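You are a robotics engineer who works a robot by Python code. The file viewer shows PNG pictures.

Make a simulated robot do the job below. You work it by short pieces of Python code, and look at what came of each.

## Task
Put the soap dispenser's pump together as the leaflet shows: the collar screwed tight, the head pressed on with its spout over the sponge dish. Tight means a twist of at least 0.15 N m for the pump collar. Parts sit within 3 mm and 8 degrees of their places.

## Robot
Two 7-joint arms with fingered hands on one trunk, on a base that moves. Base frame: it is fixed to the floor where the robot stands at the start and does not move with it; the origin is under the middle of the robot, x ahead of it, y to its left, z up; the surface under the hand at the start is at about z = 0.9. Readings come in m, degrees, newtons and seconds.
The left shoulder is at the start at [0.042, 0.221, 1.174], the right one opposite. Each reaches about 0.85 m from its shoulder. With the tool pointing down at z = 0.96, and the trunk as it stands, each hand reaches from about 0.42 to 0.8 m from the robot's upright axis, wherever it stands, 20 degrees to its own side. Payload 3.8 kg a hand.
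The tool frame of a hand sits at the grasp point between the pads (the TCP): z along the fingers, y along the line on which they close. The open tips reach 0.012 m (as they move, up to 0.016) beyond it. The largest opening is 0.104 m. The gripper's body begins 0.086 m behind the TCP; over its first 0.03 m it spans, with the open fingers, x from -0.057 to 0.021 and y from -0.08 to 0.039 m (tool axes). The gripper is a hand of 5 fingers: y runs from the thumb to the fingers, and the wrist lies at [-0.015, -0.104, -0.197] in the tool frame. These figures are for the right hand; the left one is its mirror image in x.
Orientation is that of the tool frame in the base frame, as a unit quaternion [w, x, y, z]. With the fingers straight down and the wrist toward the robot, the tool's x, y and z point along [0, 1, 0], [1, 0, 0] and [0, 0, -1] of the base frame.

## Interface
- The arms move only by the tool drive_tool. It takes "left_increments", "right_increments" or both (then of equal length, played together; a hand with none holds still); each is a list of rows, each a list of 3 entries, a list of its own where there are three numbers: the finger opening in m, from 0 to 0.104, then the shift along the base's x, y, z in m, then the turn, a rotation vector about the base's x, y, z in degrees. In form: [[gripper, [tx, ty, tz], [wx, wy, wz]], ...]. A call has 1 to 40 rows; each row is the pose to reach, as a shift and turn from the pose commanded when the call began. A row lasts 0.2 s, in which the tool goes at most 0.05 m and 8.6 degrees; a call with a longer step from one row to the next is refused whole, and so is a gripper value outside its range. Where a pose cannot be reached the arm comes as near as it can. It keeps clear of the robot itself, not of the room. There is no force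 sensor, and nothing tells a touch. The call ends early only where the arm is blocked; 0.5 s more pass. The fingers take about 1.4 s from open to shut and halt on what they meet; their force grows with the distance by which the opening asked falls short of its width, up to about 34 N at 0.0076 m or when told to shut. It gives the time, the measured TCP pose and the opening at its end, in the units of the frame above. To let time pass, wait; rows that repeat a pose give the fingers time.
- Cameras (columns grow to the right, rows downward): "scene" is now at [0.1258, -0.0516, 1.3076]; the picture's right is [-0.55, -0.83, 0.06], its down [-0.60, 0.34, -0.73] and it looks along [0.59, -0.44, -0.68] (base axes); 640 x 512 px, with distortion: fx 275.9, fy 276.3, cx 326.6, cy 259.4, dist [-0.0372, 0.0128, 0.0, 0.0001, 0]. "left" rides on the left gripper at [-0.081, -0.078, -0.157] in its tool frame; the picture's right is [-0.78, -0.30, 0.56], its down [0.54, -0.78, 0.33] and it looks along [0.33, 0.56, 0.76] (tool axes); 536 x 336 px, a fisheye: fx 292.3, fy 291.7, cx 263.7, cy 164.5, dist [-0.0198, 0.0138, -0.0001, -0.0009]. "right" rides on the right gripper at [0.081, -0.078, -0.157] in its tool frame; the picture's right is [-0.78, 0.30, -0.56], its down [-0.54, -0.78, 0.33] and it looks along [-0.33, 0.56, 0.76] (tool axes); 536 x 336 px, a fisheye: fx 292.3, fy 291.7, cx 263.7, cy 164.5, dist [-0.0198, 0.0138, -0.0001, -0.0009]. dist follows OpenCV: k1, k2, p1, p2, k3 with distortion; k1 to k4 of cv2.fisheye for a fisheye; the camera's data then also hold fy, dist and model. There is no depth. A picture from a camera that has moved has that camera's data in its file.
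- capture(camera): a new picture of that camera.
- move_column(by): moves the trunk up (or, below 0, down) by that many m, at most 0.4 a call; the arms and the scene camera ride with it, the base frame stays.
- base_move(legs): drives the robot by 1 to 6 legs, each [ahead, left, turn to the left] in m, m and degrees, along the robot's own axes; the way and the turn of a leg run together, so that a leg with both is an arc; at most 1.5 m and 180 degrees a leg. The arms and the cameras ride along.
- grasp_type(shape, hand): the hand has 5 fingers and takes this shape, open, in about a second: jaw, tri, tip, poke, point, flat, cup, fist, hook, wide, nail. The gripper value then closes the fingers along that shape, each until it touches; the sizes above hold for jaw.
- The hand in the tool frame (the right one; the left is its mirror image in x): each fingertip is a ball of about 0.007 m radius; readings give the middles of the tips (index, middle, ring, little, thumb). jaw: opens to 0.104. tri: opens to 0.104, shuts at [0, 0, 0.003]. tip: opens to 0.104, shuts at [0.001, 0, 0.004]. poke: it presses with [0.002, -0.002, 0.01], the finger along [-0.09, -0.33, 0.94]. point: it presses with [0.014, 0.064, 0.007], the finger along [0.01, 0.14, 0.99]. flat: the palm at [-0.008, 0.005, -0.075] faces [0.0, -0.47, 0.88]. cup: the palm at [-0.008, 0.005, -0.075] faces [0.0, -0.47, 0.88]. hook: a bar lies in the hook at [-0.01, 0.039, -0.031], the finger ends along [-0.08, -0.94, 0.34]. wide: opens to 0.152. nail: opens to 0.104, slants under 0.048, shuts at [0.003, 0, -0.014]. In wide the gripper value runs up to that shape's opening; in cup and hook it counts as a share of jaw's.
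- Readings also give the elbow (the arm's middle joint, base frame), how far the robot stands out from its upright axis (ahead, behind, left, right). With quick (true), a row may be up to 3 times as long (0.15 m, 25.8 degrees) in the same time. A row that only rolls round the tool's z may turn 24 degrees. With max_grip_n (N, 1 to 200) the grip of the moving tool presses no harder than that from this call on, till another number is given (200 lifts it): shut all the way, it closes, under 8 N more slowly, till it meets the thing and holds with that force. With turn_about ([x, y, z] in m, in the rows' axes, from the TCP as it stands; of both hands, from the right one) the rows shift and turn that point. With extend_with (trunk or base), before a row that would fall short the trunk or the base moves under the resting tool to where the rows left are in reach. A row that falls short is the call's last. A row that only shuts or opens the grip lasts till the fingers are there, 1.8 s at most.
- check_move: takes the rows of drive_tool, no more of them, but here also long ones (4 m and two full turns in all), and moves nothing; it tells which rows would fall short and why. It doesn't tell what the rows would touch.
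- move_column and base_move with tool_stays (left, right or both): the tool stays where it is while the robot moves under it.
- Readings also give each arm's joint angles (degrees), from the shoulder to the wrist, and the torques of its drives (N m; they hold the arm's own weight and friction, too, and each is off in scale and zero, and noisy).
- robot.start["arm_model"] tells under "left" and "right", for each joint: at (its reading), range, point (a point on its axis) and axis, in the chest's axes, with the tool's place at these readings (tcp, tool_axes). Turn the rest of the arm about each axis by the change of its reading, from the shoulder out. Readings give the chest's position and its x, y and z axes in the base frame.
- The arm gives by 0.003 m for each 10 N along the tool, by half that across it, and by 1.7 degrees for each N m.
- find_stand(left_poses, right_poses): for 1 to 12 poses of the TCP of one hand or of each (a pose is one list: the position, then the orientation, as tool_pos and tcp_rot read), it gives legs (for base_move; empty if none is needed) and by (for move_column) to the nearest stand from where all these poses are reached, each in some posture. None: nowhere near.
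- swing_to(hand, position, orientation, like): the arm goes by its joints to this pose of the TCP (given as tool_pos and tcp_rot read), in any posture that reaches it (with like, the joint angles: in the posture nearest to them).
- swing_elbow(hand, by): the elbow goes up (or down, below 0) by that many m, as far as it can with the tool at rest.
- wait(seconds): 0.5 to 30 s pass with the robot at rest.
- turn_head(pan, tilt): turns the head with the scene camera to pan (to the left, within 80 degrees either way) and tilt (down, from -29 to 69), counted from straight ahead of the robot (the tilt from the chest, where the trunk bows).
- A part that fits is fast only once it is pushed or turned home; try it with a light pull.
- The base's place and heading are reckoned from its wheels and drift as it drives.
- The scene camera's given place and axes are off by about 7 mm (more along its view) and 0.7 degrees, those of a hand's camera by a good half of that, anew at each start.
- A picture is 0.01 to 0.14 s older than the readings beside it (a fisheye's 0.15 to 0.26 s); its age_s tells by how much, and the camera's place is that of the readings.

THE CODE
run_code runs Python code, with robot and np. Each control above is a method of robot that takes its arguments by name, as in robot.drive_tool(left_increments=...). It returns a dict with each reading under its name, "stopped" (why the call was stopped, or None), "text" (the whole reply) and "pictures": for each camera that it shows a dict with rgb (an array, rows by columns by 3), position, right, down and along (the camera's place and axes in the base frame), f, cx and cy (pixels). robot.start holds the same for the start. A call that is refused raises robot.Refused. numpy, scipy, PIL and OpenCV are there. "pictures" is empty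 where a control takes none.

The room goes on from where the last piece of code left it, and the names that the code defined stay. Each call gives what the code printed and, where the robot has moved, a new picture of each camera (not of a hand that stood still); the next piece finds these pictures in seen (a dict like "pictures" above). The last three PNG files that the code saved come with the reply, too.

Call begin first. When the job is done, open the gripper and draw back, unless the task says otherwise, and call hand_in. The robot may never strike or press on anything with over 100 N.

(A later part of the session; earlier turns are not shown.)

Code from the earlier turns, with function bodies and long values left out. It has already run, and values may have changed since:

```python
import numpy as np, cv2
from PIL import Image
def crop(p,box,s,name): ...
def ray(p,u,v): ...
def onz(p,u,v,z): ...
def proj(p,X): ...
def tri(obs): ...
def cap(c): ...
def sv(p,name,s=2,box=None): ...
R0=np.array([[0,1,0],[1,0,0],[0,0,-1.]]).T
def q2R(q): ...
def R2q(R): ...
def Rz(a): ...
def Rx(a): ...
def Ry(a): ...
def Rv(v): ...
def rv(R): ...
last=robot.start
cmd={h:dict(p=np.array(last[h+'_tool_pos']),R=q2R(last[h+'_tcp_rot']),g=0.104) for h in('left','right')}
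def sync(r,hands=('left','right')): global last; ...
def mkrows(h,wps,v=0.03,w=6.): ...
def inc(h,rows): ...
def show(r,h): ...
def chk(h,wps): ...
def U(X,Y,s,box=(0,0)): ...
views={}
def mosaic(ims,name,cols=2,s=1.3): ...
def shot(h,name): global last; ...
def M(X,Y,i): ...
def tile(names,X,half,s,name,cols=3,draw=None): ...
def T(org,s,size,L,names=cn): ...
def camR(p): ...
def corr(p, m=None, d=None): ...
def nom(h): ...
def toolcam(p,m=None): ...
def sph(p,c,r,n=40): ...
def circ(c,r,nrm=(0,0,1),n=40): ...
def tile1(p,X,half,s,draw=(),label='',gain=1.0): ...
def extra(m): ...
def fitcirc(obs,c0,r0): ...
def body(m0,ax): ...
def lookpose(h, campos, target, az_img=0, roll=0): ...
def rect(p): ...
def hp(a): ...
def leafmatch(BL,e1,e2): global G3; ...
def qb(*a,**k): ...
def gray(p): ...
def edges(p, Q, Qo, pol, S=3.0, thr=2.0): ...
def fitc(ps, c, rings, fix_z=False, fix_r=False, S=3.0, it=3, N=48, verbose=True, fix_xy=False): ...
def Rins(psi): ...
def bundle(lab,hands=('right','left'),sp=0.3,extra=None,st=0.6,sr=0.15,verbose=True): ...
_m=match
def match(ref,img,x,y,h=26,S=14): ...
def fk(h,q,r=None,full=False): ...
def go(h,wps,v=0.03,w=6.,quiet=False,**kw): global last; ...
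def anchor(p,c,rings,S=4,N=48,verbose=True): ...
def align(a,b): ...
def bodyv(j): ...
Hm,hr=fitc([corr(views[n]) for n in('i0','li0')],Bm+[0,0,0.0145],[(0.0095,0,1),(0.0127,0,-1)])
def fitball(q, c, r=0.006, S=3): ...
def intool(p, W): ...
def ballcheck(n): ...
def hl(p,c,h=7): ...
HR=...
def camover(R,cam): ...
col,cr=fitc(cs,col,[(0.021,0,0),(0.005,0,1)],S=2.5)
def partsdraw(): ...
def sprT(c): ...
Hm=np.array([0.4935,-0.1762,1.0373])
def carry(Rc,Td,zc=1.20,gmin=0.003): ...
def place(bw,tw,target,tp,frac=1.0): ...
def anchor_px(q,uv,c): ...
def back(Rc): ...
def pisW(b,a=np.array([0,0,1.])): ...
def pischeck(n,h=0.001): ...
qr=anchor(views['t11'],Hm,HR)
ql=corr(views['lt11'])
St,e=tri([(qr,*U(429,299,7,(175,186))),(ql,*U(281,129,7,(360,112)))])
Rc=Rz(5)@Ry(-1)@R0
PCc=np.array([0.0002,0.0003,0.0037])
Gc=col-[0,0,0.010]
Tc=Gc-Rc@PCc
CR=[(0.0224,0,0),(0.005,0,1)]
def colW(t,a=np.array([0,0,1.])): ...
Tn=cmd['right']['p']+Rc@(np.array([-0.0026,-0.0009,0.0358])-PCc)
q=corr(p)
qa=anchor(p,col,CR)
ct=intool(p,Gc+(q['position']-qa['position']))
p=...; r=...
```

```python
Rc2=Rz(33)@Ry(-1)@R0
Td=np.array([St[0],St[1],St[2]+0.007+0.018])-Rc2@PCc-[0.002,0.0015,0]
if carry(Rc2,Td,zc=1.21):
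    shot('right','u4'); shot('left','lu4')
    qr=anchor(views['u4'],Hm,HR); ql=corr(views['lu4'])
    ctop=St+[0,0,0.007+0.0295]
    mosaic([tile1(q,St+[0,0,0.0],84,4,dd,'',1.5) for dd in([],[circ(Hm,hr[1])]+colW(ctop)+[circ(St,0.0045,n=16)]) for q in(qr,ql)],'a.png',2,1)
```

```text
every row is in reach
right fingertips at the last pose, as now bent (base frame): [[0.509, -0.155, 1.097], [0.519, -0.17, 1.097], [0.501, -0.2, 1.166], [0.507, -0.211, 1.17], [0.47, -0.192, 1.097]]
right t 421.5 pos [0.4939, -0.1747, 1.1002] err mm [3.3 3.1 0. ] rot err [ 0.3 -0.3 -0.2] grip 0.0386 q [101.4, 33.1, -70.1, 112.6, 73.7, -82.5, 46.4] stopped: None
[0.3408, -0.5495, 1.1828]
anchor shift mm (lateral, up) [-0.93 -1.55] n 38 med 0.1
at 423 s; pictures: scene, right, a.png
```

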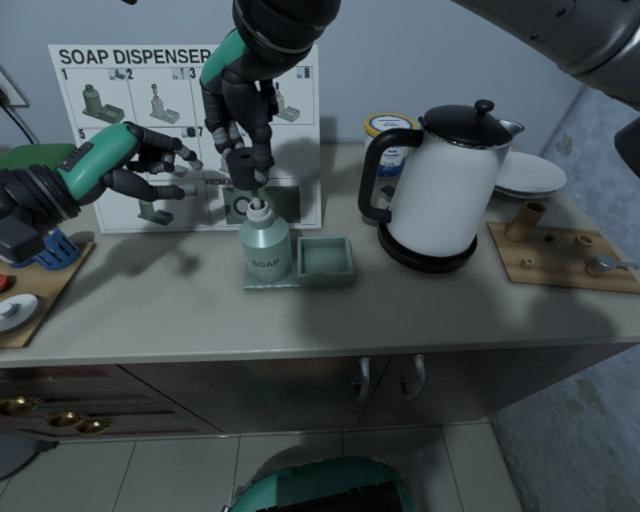

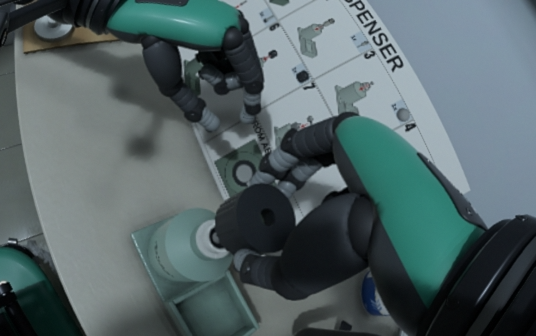

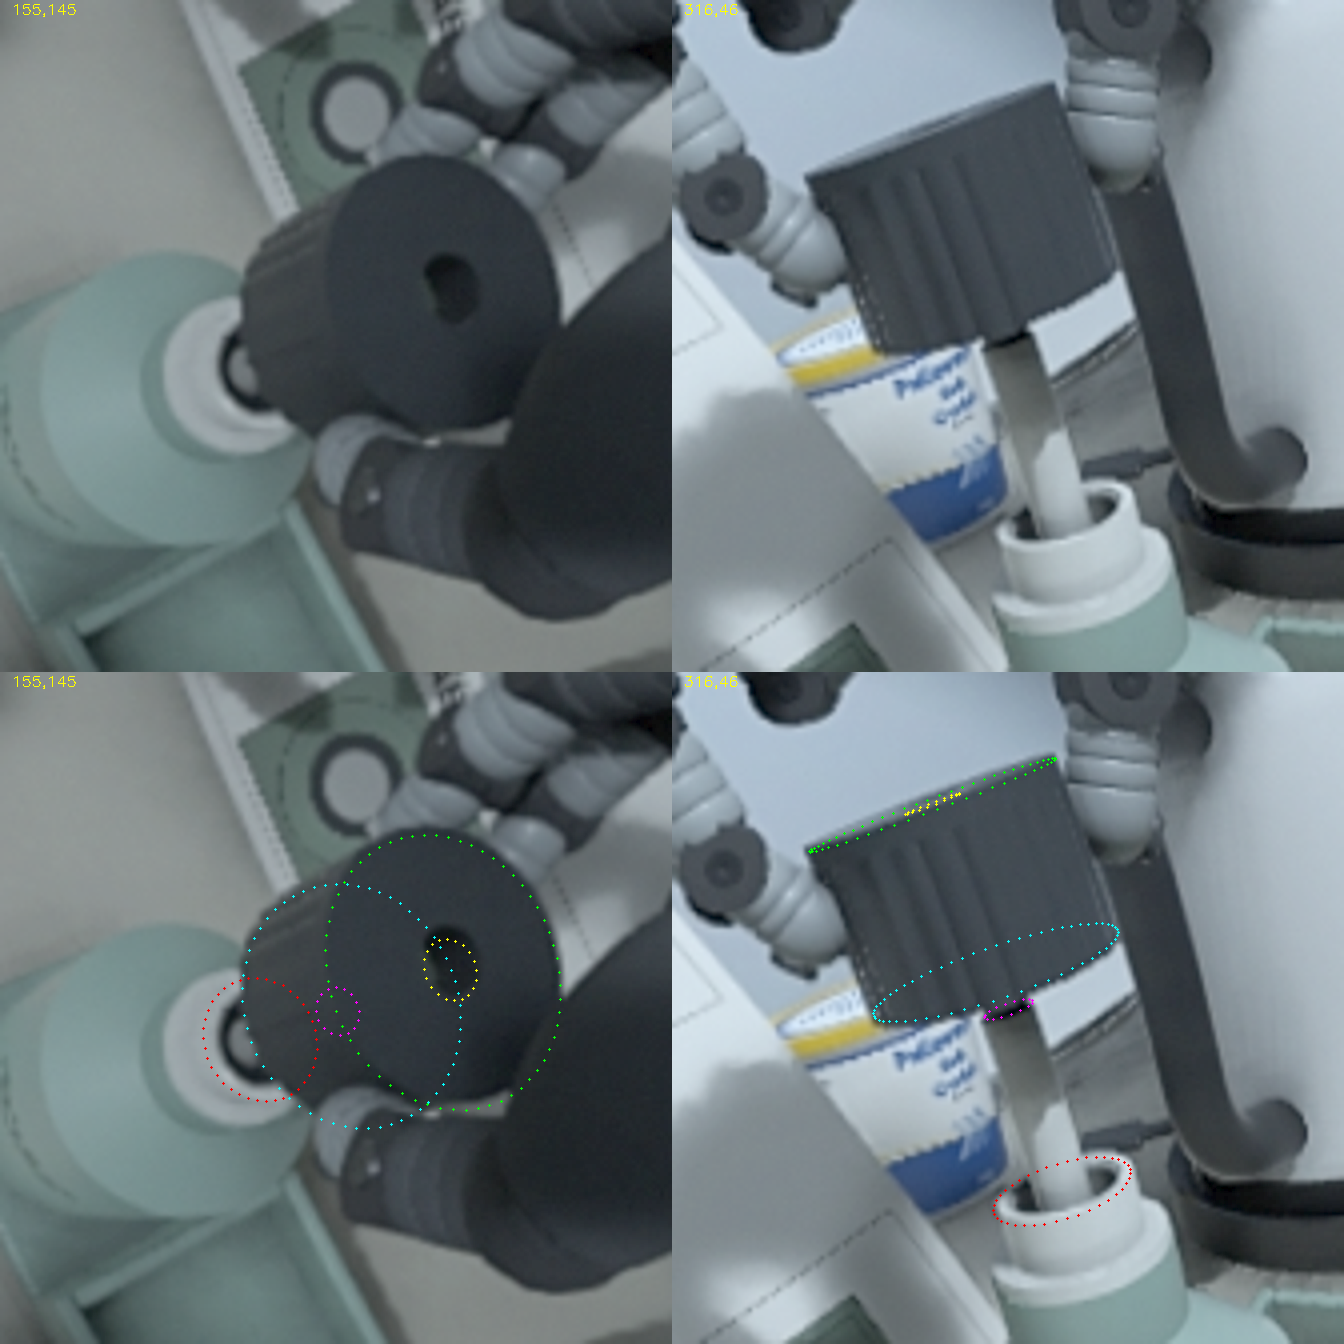

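```python
r=go('right',[(cmd['right']['p']+[0.0006,-0.001,-0.028],)],v=0.006)
shot('right','u5'); shot('left','lu5')
qs=[anchor(views[n],Hm,HR) for n in('t11','n1','i0','n0')]
Sh,shr=fitc(qs,[Hm[0],Hm[1],0.990],[(0.0365,0,0)],S=4,N=96)
Fl,flr=fitc(qs,[Hm[0],Hm[1],1.0255],[(0.0167,0,-1)],S=3,N=72)
ims=[tile1(q,Hm-[0,0,0.02],56,6,[circ(Sh,shr[0],n=72),circ(Fl,flr[0]),circ(Hm,hr[1])],'',1.2) for q in qs[:2]]
ctop=St+[0,0,0.0085]
ims+=[tile1(q,Hm+[0,0,0.01],84,4,[circ(Sh,shr[0],n=72),circ(Fl,flr[0])]+colW(ctop),'',1.5) for q in (corr(views['u5']),corr(views['lu5']))]
mosaic(ims,'a.png',2,1)
```

```text
right t 423.9 pos [0.493, -0.1776, 1.0727] err mm [1.8 1.2 0.5] rot err [ 0.3 -0.2 -0.2] grip 0.0383 q [98.4, 34.5, -71.8, 114.8, 70.5, -80.4, 47.3] stopped: None
anchor shift mm (lateral, up) [-0.32 -1.11] n 81 med 0.2
anchor shift mm (lateral, up) [-1.   -0.46] n 96 med 0.19
anchor shift mm (lateral, up) [1.03 0.07] n 94 med 0.3
anchor shift mm (lateral, up) [ 0.8  -0.76] n 94 med 0.15
c [ 0.4936 -0.1769  0.9929] r [0.0362] n 293 med res 0.2
c [ 0.4934 -0.1761  1.0248] r [0.0171] n 241 med res 0.11
at 425 s; pictures: scene, right, a.png
```

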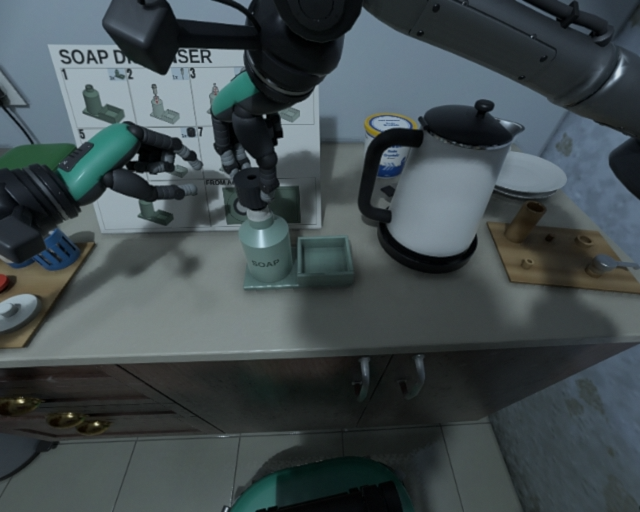

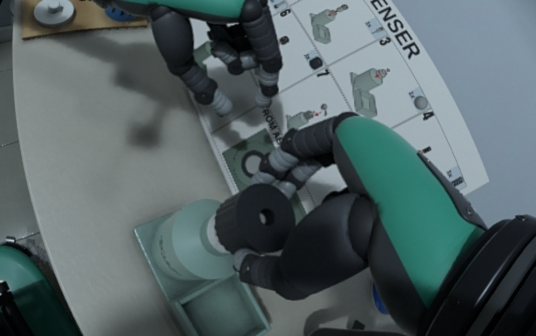

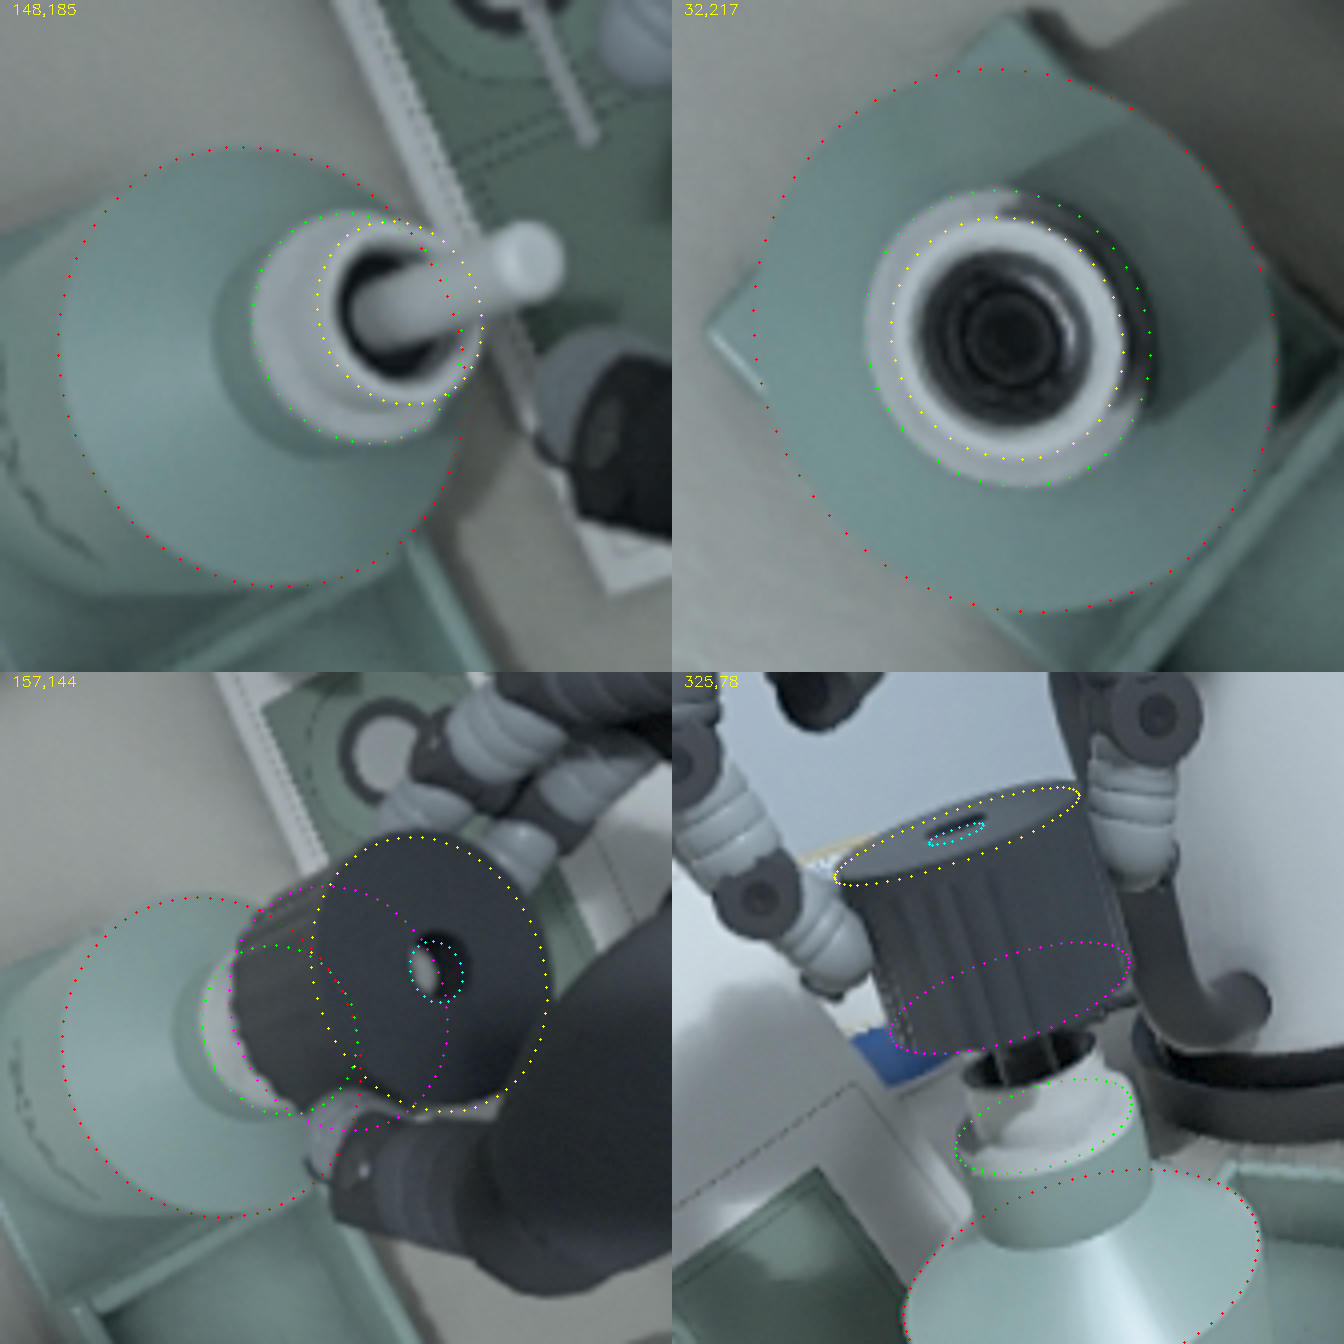

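```python
r=go('right',[(cmd['right']['p']+[0.0002,-0.0003,-0.011],)],v=0.002)
shot('right','u6'); shot('left','lu6')
ctop=St+[0,0,-0.002]
ims=[tile1(q,Hm+[0,0,0.01],67,5,[circ(Sh,shr[0],n=72),circ(St,0.0045,n=16)]+colW(ctop),'',1.5) for q in (corr(views['u6']),corr(views['lu6']))]
mosaic(ims,'a.png',2,1)
```

```text
right t 426.3 pos [0.4919, -0.1771, 1.062] err mm [0.5 2.  0.8] rot err [ 0.2 -0.2 -0.2] grip 0.0383 q [97.2, 35.1, -72.4, 115.7, 69.2, -79.6, 47.6] stopped: None
at 427 s; pictures: scene, right, a.png
```

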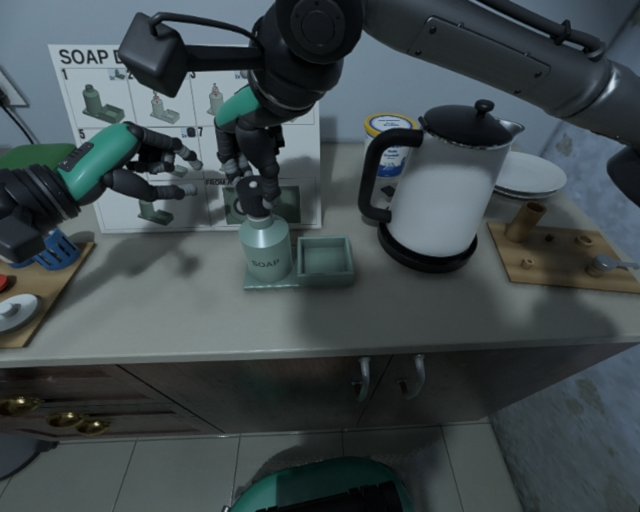

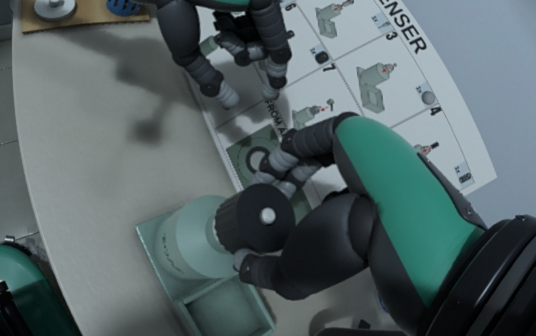

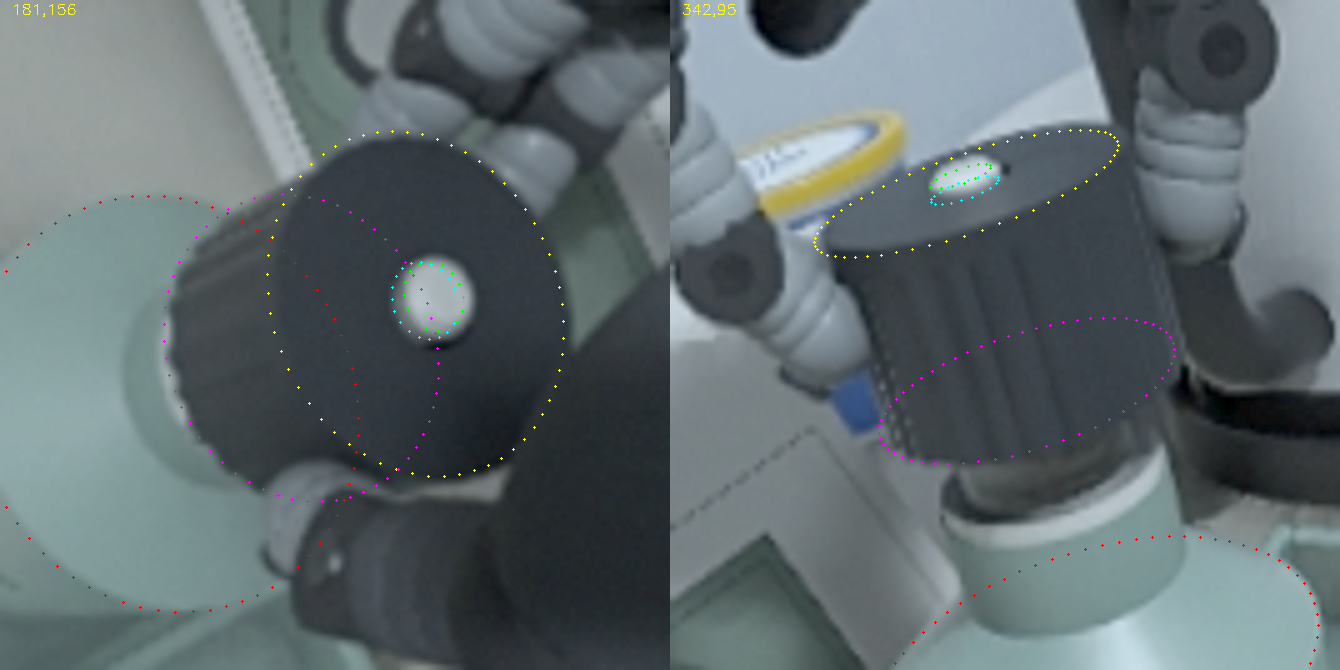

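```python
r=go('right',[(cmd['right']['p']+[0.0012,-0.0004,-0.0135],)],v=0.003)
def colfit(n,top,show_=True):
    # collar pose in the left view (lateral, up) and right view, relative to the bottle shoulder
    shot('right',n); shot('left','l'+n)
    qr=anchor(views[n],Sh,[(shr[0],0,0)],N=96); ql=anchor(views['l'+n],Sh,[(shr[0],0,0)],N=96)
    c,_=fitc([qr,ql],top,[(0.0224,0,0),(0.0224,-0.0295,0)],fix_r=True,S=3.5,N=72); print('collar top rel. neck axis mm',np.round((c-[Sh[0],Sh[1],0])*1000,1))
    if show_: mosaic([tile1(q,Hm+[0,0,0.0],67,5,[circ(Sh,shr[0],n=72)]+colW(c),n,1.5) for q in (qr,ql)],'a.png',2,1)
    return c
c=colfit('u7',np.array([Sh[0],Sh[1],1.0565]))
```

```text
right t 428.7 pos [0.4935, -0.1786, 1.0467] err mm [ 0.9  0.9 -1. ] rot err [ 0.2 -0.2 -0.2] grip 0.038 q [97.3, 35.6, -74.4, 116.3, 68.3, -77.9, 48.4] stopped: None
anchor shift mm (lateral, up) [-0.47 -0.4 ] n 67 med 0.11
anchor shift mm (lateral, up) [ 0.13 -0.44] n 85 med 0.34
c [ 0.4929 -0.1773  1.0556] r [0.0224 0.0224] n 195 med res 0.63
collar top rel. neck axis mm [  -0.7   -0.4 1055.6]
at 430 s; pictures: scene, right, a.png
```

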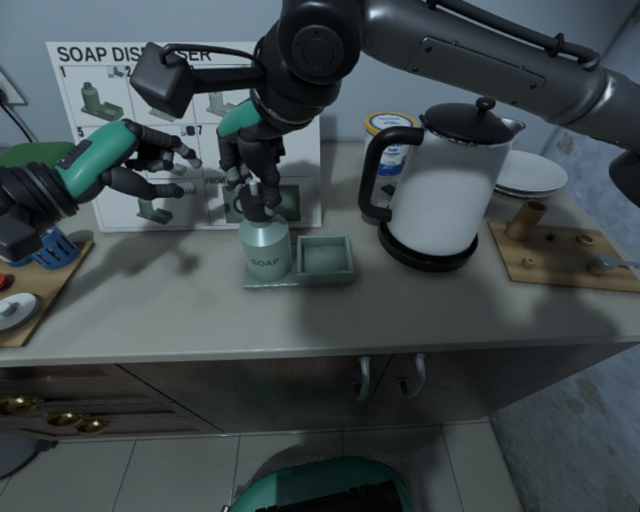

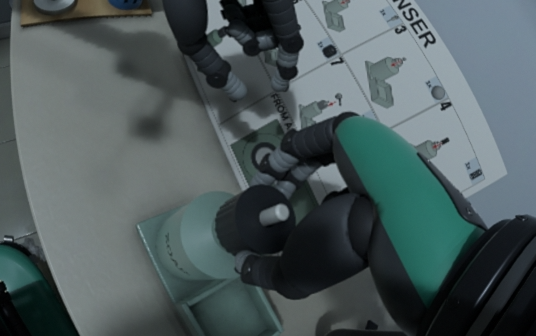

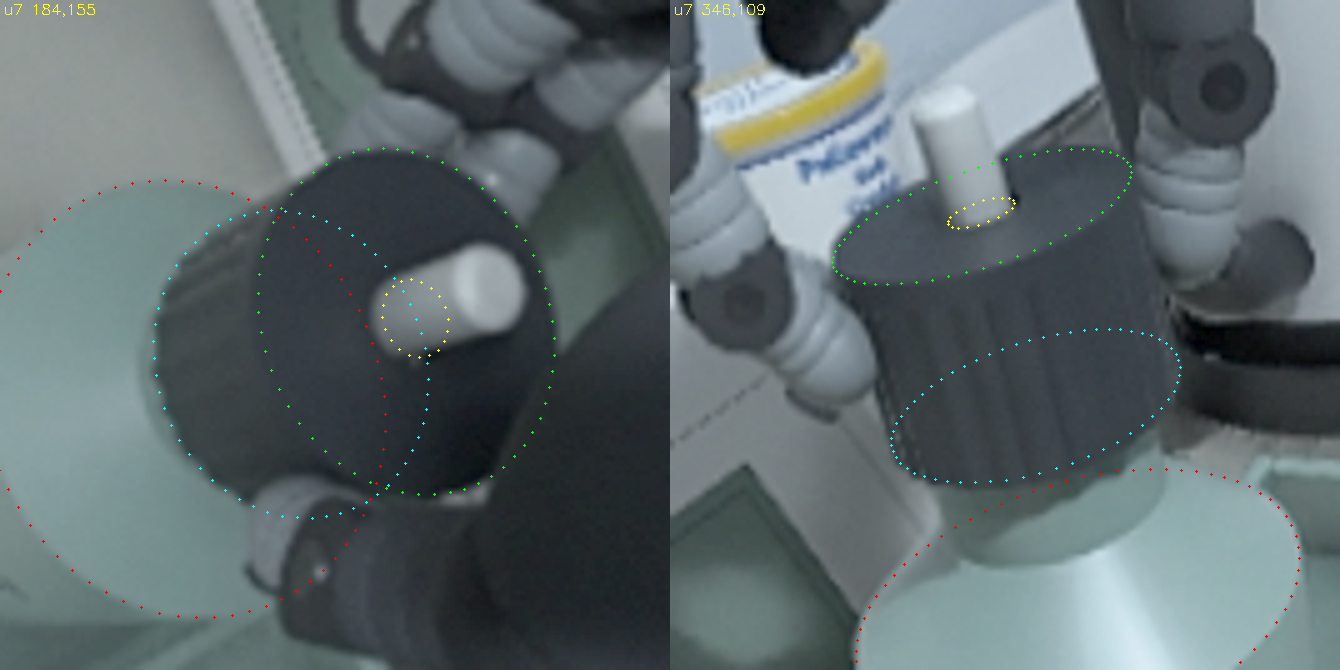

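```python
r=go('right',[(cmd['right']['p']+[0.0005,0.0003,-0.004],)],v=0.002)
c=colfit('u8',c-[0,0,0.0035],False); print(last['right_joint torques'],views['u8']['tips'][[0,1,4]].tolist())
r=go('right',[(cmd['right']['p']+[0,0,-0.004],)],v=0.002)
c=colfit('u9',c-[0,0,0.003]); print(last['right_joint torques'],views['u9']['tips'][[0,1,4]].tolist())
```

```text
right t 430.9 pos [0.4933, -0.1771, 1.0432] err mm [ 0.2  2.1 -0.5] rot err [ 0.2 -0.2 -0.5] grip 0.0379 q [96.8, 35.7, -74.7, 116.4, 67.7, -77.6, 48.5] stopped: None
anchor shift mm (lateral, up) [-1.88 -0.49] n 68 med 0.2
anchor shift mm (lateral, up) [ 0.13 -0.43] n 83 med 0.3
c [ 0.4926 -0.176   1.0522] r [0.0224 0.0224] n 187 med res 0.51
collar top rel. neck axis mm [  -1.     0.9 1052.2]
[15.86, -0.7, 11.46, -0.48, -0.33, 0.4, 0.07] [[0.0085, 0.026, 0.0033], [-0.0082, 0.0246, 0.003], [0.0009, -0.0284, 0.0025]]
right t 432.6 pos [0.4932, -0.1771, 1.0406] err mm [0.1 2.1 0.9] rot err [ 0.4 -0.2 -0.2] grip 0.0386 q [96.5, 35.9, -74.8, 116.6, 67.3, -77.3, 48.5] stopped: None
anchor shift mm (lateral, up) [-1.35  0.06] n 71 med 0.21
anchor shift mm (lateral, up) [ 0.13 -0.35] n 80 med 0.25
c [ 0.4933 -0.1769  1.05  ] r [0.0224 0.0224] n 197 med res 0.34
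collar top rel. neck axis mm [  -0.2   -0.  1050. ]
[14.43, -0.23, 9.38, -0.18, -0.16, 0.09, -0.01] [[0.0085, 0.026, 0.0033], [-0.0081, 0.0243, 0.0043], [0.0009, -0.0284, 0.0025]]
at 434 s; pictures: scene, right, a.png
```

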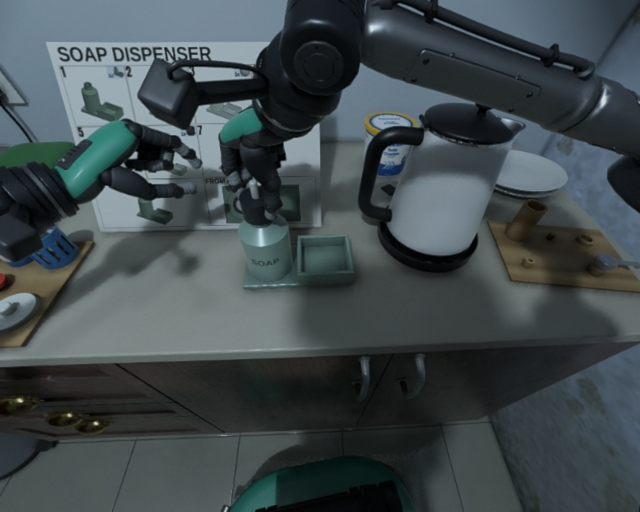

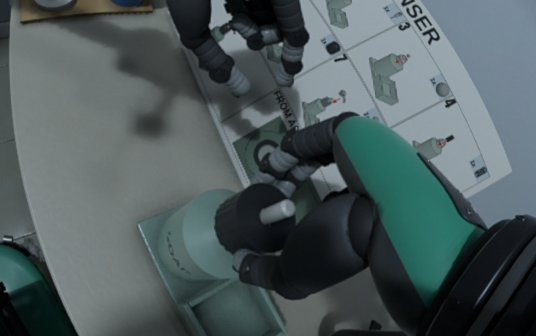

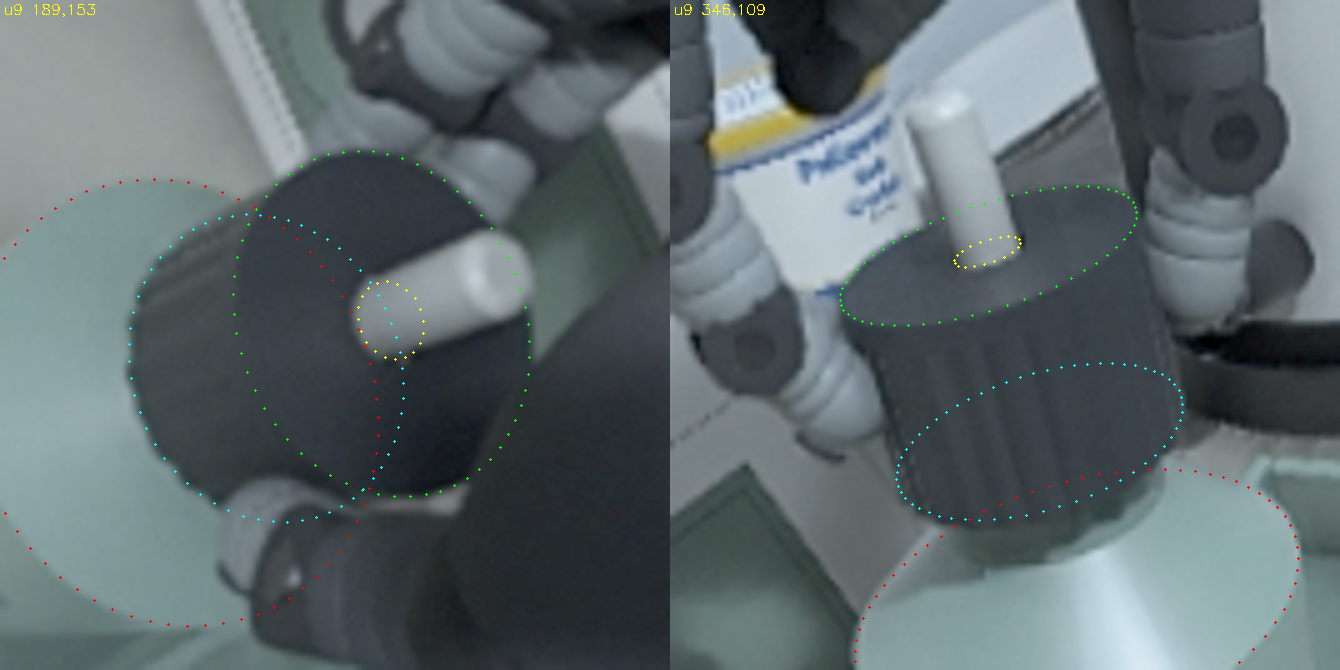

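```python
AT=intool(views['u9'],c+(corr(views['u9'])['position']-anchor(views['u9'],Sh,[(shr[0],0,0)],N=96)['position'])); print('collar top in tool',AT)
def turn(ang,dz=0.0,step=6,**kw):
    p0,R0_=cmd['right']['p'].copy(),cmd['right']['R'].copy(); A=p0+R0_@AT; n=int(np.ceil(abs(ang)/step))
    wps=[(A+Rz(ang*i/n)@(p0-A)+[0,0,dz*i/n],Rz(ang*i/n)@R0_) for i in range(1,n+1)]
    return go('right',wps,v=0.05,w=8.5,**kw)
def yawof(R): return np.degrees(np.arctan2(R[1,1],R[0,1]))
ref=views['lu9']
def trayshift(p,ref=ref,box=(470,195,530,290)):
    a=cv2.cvtColor(ref['rgb'],cv2.COLOR_RGB2GRAY).astype(np.float32); b=cv2.cvtColor(p['rgb'],cv2.COLOR_RGB2GRAY).astype(np.float32)
    out=[]
    for x,y in [(500,215),(495,265),(420,325),(385,150)]:
        mm=_m(a,b,x,y,12,14); out.append(None if mm is None else np.round([mm[0]-x,mm[1]-y,mm[2]],1).tolist())
    return out
r=turn(-15,-0.0002)
c=colfit('u10',c); print(last['right_joint torques'],trayshift(views['lu10']))
sv(views['lu10'],'b.png',2)
```

```text
anchor shift mm (lateral, up) [-1.35  0.06] n 71 med 0.21
collar top in tool [ 0.0007  0.0007 -0.0083]
right t 434.5 pos [0.4929, -0.1769, 1.0405] err mm [0.  2.2 1. ] rot err [ 0.1 -0.2 -0.2] grip 0.0385 q [98.1, 32.0, -76.4, 116.9, 61.7, -86.4, 65.3] stopped: None
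anchor shift mm (lateral, up) [-1.35 -0.44] n 68 med 0.12
anchor shift mm (lateral, up) [ 0.67 -0.69] n 79 med 0.3
c [ 0.493  -0.1766  1.0503] r [0.0224 0.0224] n 197 med res 0.25
collar top rel. neck axis mm [  -0.6    0.2 1050.3]
[14.53, -0.13, 9.59, -0.68, -0.33, 0.08, 0.05] [[-0.2, 0.0, 1.0], [-0.2, 0.1, 1.0], [-0.3, 0.1, 1.0], [0.2, 0.1, 1.0]]
at 435 s; pictures: scene, right, a.png, b.png
```

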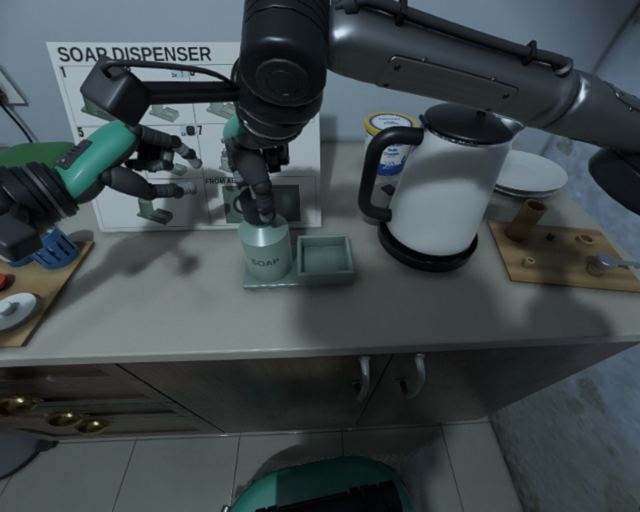

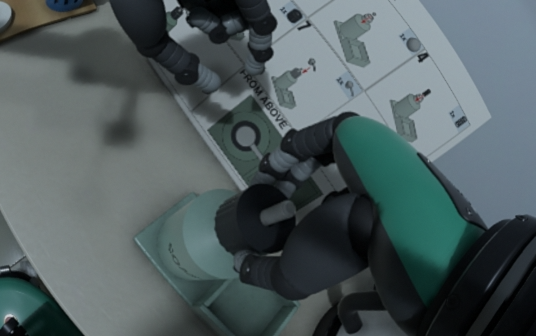

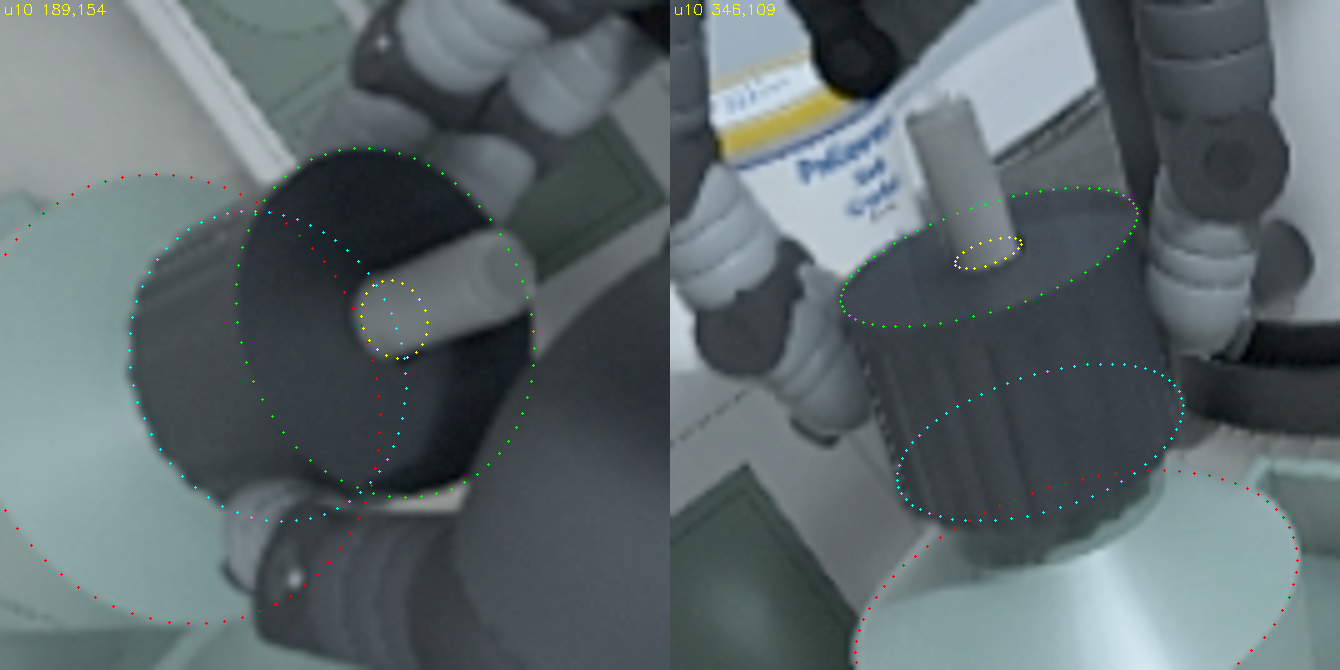

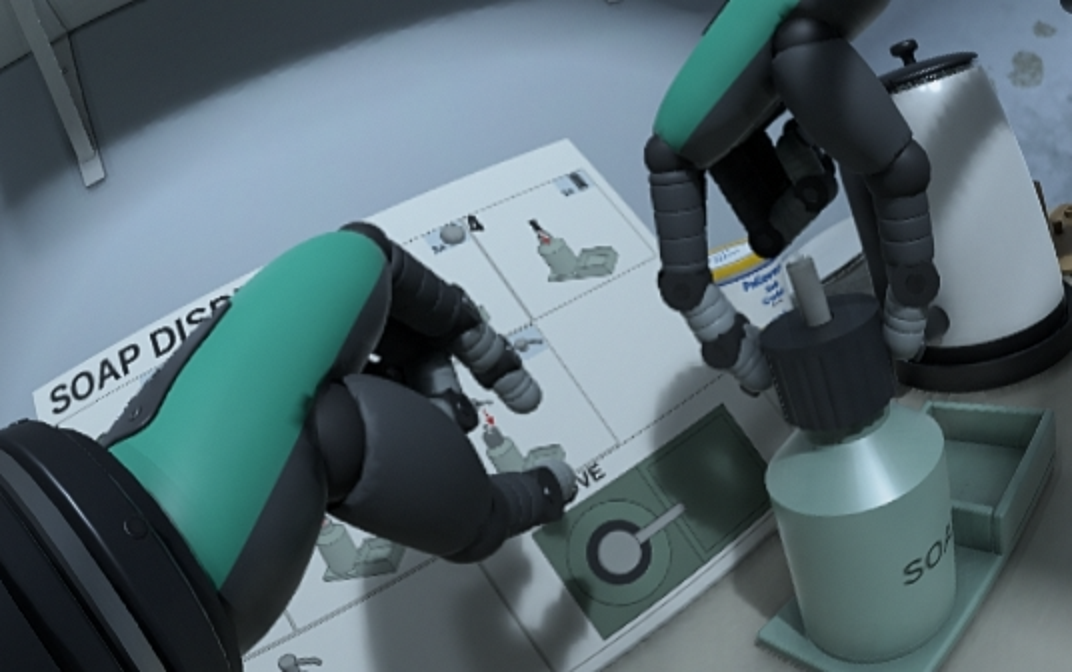

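```python
r=turn(-40,-0.0005); print(r['right_elbow'],yawof(cmd['right']['R']))
c=colfit('u11',c); print(last['right_joint torques'],trayshift(views['lu11']))
```

```text
right t 437.3 pos [0.4926, -0.1768, 1.0398] err mm [0.2 1.9 0.8] rot err [ 0.3 -0.5 -0.3] grip 0.0375 q [110.1, 19.0, -87.4, 108.8, 66.6, -105.4, 106.8] stopped: None
[0.3607, -0.481, 1.2142] -22.000000000000004
anchor shift mm (lateral, up) [ 0.53 -0.77] n 75 med 0.3
anchor shift mm (lateral, up) [ 0.61 -0.67] n 80 med 0.31
c [ 0.4932 -0.1765  1.0502] r [0.0224 0.0224] n 184 med res 0.35
collar top rel. neck axis mm [  -0.4    0.4 1050.2]
[13.8, 0.63, 8.05, -1.67, -0.21, -0.21, 0.03] [[-0.4, -0.0, 1.0], [-0.3, 0.1, 1.0], [-0.3, 0.1, 1.0], [-10.9, -7.2, 0.6]]
at 438 s; pictures: scene, right, a.png
```

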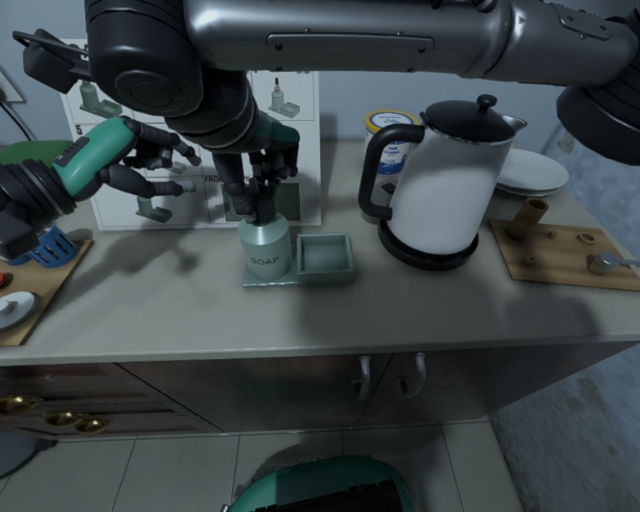

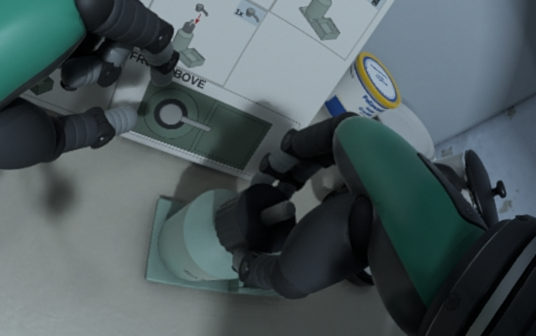

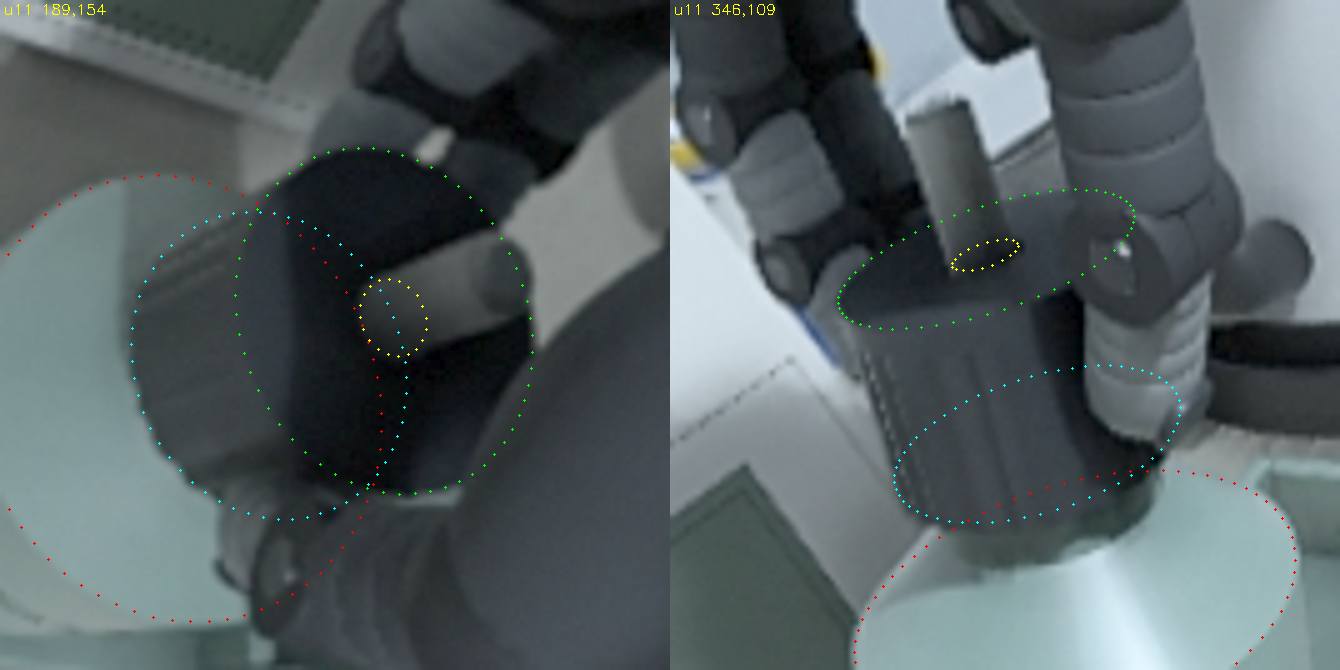

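```python
r=go('right',[(None,None,0.052),(None,),(None,None,0.06),(None,)])
r=go('right',[(cmd['right']['p']+[0,0,0.001],)],quiet=True)
r=turn(55,0); print(r['right_elbow'],yawof(cmd['right']['R']))
c=colfit('u12',c)
def Rhold(psi,tilt): return Rz(psi)@Ry(tilt)@np.array([[0,0,-1],[0,1,0],[1,0,0.]]).T
Rh=Rhold(-80,20); Ah=np.array([Sh[0],Sh[1],0.964]); print(Rh)
Th=Ah+0.001*Rh[:,2]
for nm,v in dict(cam=[-0.081,-0.078,-0.157],wrist=[0.015,-0.104,-0.197],little=[0.043,0.057,-0.019]).items(): print(nm,Th+Rh@v)
zh=Rh[:,2].copy(); zh[2]=0; zh/=np.linalg.norm(zh)
chk('left',[([0.50,-0.04,1.06],cmd['left']['R']),(Th-0.11*zh+[0,0,0.06],Rh),(Th-0.07*zh,Rh),(Th,Rh)])
print(last['left_joint angles'],cmd['left']['R'])
```

```text
right t 440.3 pos [0.4944, -0.1789, 1.0388] err mm [ 2.  -0.2 -0.2] rot err [ 0.2 -0.3 -0.2] grip 0.0599 q [109.9, 19.0, -87.5, 108.8, 66.5, -105.3, 106.7] stopped: None
right t 443.6 pos [0.4947, -0.177, 1.0398] err mm [ 1.6  2.2 -0.2] rot err [ 0.3 -0.2 -0.1] grip 0.0599 q [106.6, 37.3, -84.5, 116.4, 72.4, -70.7, 50.8] stopped: None
[0.3252, -0.5658, 1.1932] 33.00000000000001
anchor shift mm (lateral, up) [-1.54 -1.1 ] n 68 med 0.2
anchor shift mm (lateral, up) [ 0.69 -0.64] n 78 med 0.38
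c [ 0.493  -0.1766  1.0499] r [0.0224 0.0224] n 204 med res 0.35
collar top rel. neck axis mm [  -0.5    0.3 1049.9]
[[-0.0594  0.9848  0.1632]
 [ 0.3368  0.1736 -0.9254]
 [-0.9397  0.     -0.342 ]]
cam [ 0.3961 -0.0733  1.0935]
wrist [ 0.3583 -0.0085  1.0169]
little [ 0.5442 -0.1358  0.9297]
every row is in reach
left fingertips at the last pose, as now bent (base frame): [[0.508, -0.177, 0.964], [0.478, -0.131, 0.973], [0.473, -0.118, 0.96], [0.47, -0.108, 0.953], [0.473, -0.182, 0.964]]
[59.2, 73.6, -57.1, 123.0, 88.4, -6.4, 3.2] [[ 0.7081  0.5765  0.4077]
 [ 0.6721 -0.3733 -0.6395]
 [-0.2165  0.7269 -0.6518]]
at 445 s; pictures: scene, right, a.png
```

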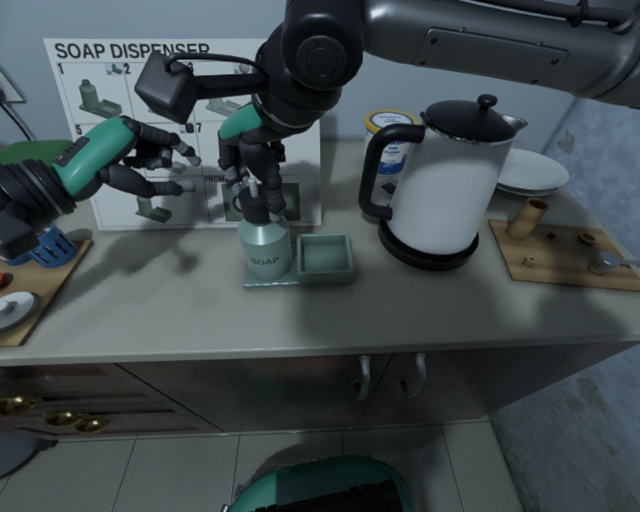

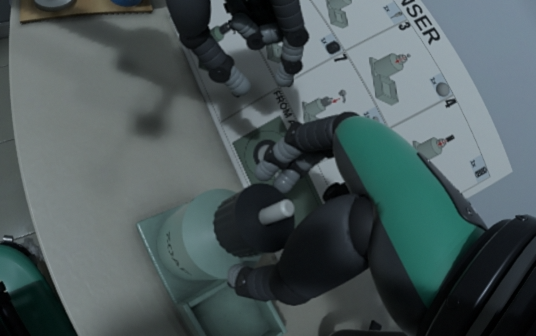

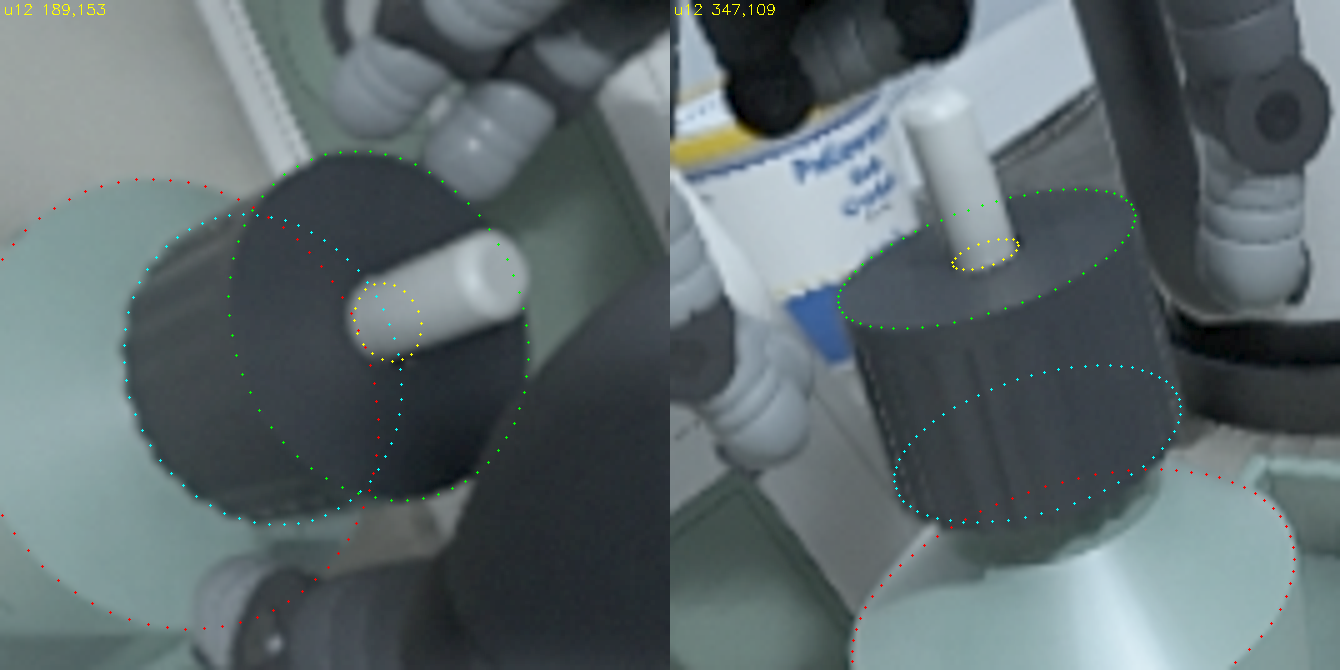

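```python
import inspect
r=robot.wait(seconds=0.5)
print(r['text'])
print(cmd)
```

```text
time_s: 445.1
left_tool_pos: [0.5536, -0.0874, 1.0541]
left_tcp_rot: [0.414, 0.825, 0.38, 0.059]
left_grip_width: 0.0187
left_shape: tip
left_fingertips: [[0.0009, 0.0167, 0.0045], [0.0091, -0.0038, -0.0468], [0.0243, -0.0063, -0.0546], [0.0358, -0.0079, -0.0616], [-0.0009, -0.0178, 0.0032]]
left_joint angles: [59.2, 73.6, -57.1, 123.0, 88.4, -6.4, 3.2]
left_joint torques: [8.37, 4.87, 7.14, 2.93, 0.21, 1.1, 0.11]
left_elbow: [0.1744, 0.3039, 1.0965]
right_tool_pos: [0.4951, -0.1769, 1.0398]
right_tcp_rot: [0.004, 0.479, 0.878, 0.011]
right_grip_width: 0.0599
right_shape: tri
right_fingertips: [[0.0084, 0.0369, 0.004], [-0.0083, 0.0371, 0.0044], [-0.0248, -0.0068, -0.0546], [-0.0361, -0.0082, -0.0614], [0.0004, -0.0387, 0.0028]]
right_joint angles: [106.6, 37.3, -84.5, 116.5, 72.3, -70.8, 51.0]
right_joint torques: [15.64, -0.43, 11.58, -1.52, -0.33, 0.36, 0.06]
right_elbow: [0.3267, -0.5675, 1.1915]
trunk travel left (down, up): [-0.23, 0.227]
robot x, y, heading: [0.0298, -0.1917, -0.1]
stands out: [0.557, 0.35, 0.567, 0.433]
chest position: [0.0406, -0.1912, 1.1569]
chest axes: [[0.9908, -0.0001, -0.1356], [0.0001, 1.0, -0.0001], [0.1356, 0.0, 0.9908]]
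head pan, tilt: [-10.0, 42.0]
{'left': {'p': array([ 0.5563, -0.0901,  1.0518]), 'R': array([[ 0.7081,  0.5765,  0.4077],
       [ 0.6721, -0.3733, -0.6395],
       [-0.2165,  0.7269, -0.6518]]), 'g': 0.020000000000000004}, 'right': {'p': array([ 0.4931, -0.1792,  1.04  ]), 'R': array([[-0.5446,  0.8385,  0.0146],
       [ 0.8387,  0.5446,  0.0095],
       [ 0.    ,  0.0175, -0.9998]]), 'g': 0.06}}
at 445 s; pictures: scene
```

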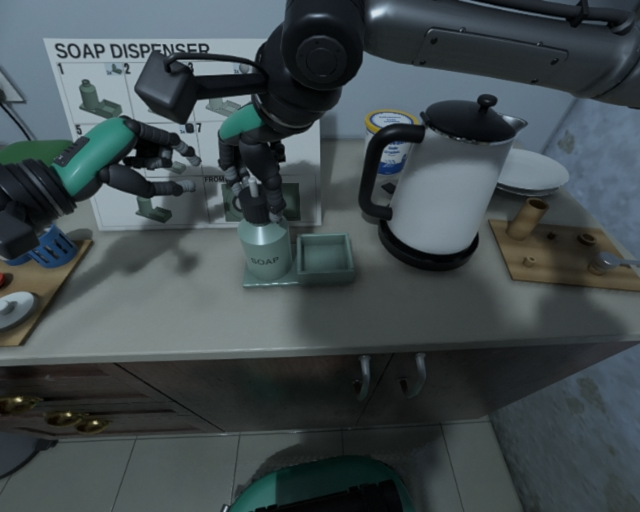

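```python
Rh=Rhold(-80,20); Th=np.array([Sh[0],Sh[1],0.964]); zh=Rh[:,2].copy(); zh[2]=0; zh/=np.linalg.norm(zh)
r=go('left',[([0.50,-0.04,1.07],None,None)],v=0.02)
if not r['stopped']:
    r=robot.grasp_type(shape='jaw',hand='left'); cmd['left']['g']=0.104
    r=go('left',[(Th-0.12*zh+[0,0,0.06],Rh,None)],v=0.02,w=5)
print(r['left_joint angles'],r['left_elbow'],r['right_tool_pos'],r['chest position'])
```

```text
left t 446.7 pos [0.4964, -0.0399, 1.0706] err mm [-3.6  0.1  0.6] rot err [-0.1 -0.4  0.1] grip 0.0187 q [-22.7, 83.8, 25.7, 132.3, 143.5, -9.3, -48.7] stopped: None
left t 450.9 pos [0.468, -0.057, 1.0256] err mm [-4.7  1.7  1.6] rot err [ 0.1 -0.2  0.3] grip 0.0978 q [-46.4, 82.7, 40.9, 139.8, 55.4, -11.0, 99.4] stopped: None
[-46.4, 82.7, 40.9, 139.8, 55.4, -11.0, 99.4] [0.0777, 0.3215, 1.118] [0.4948, -0.1769, 1.0401] [0.0434, -0.1915, 1.1519]
at 451 s; pictures: scene, left
```

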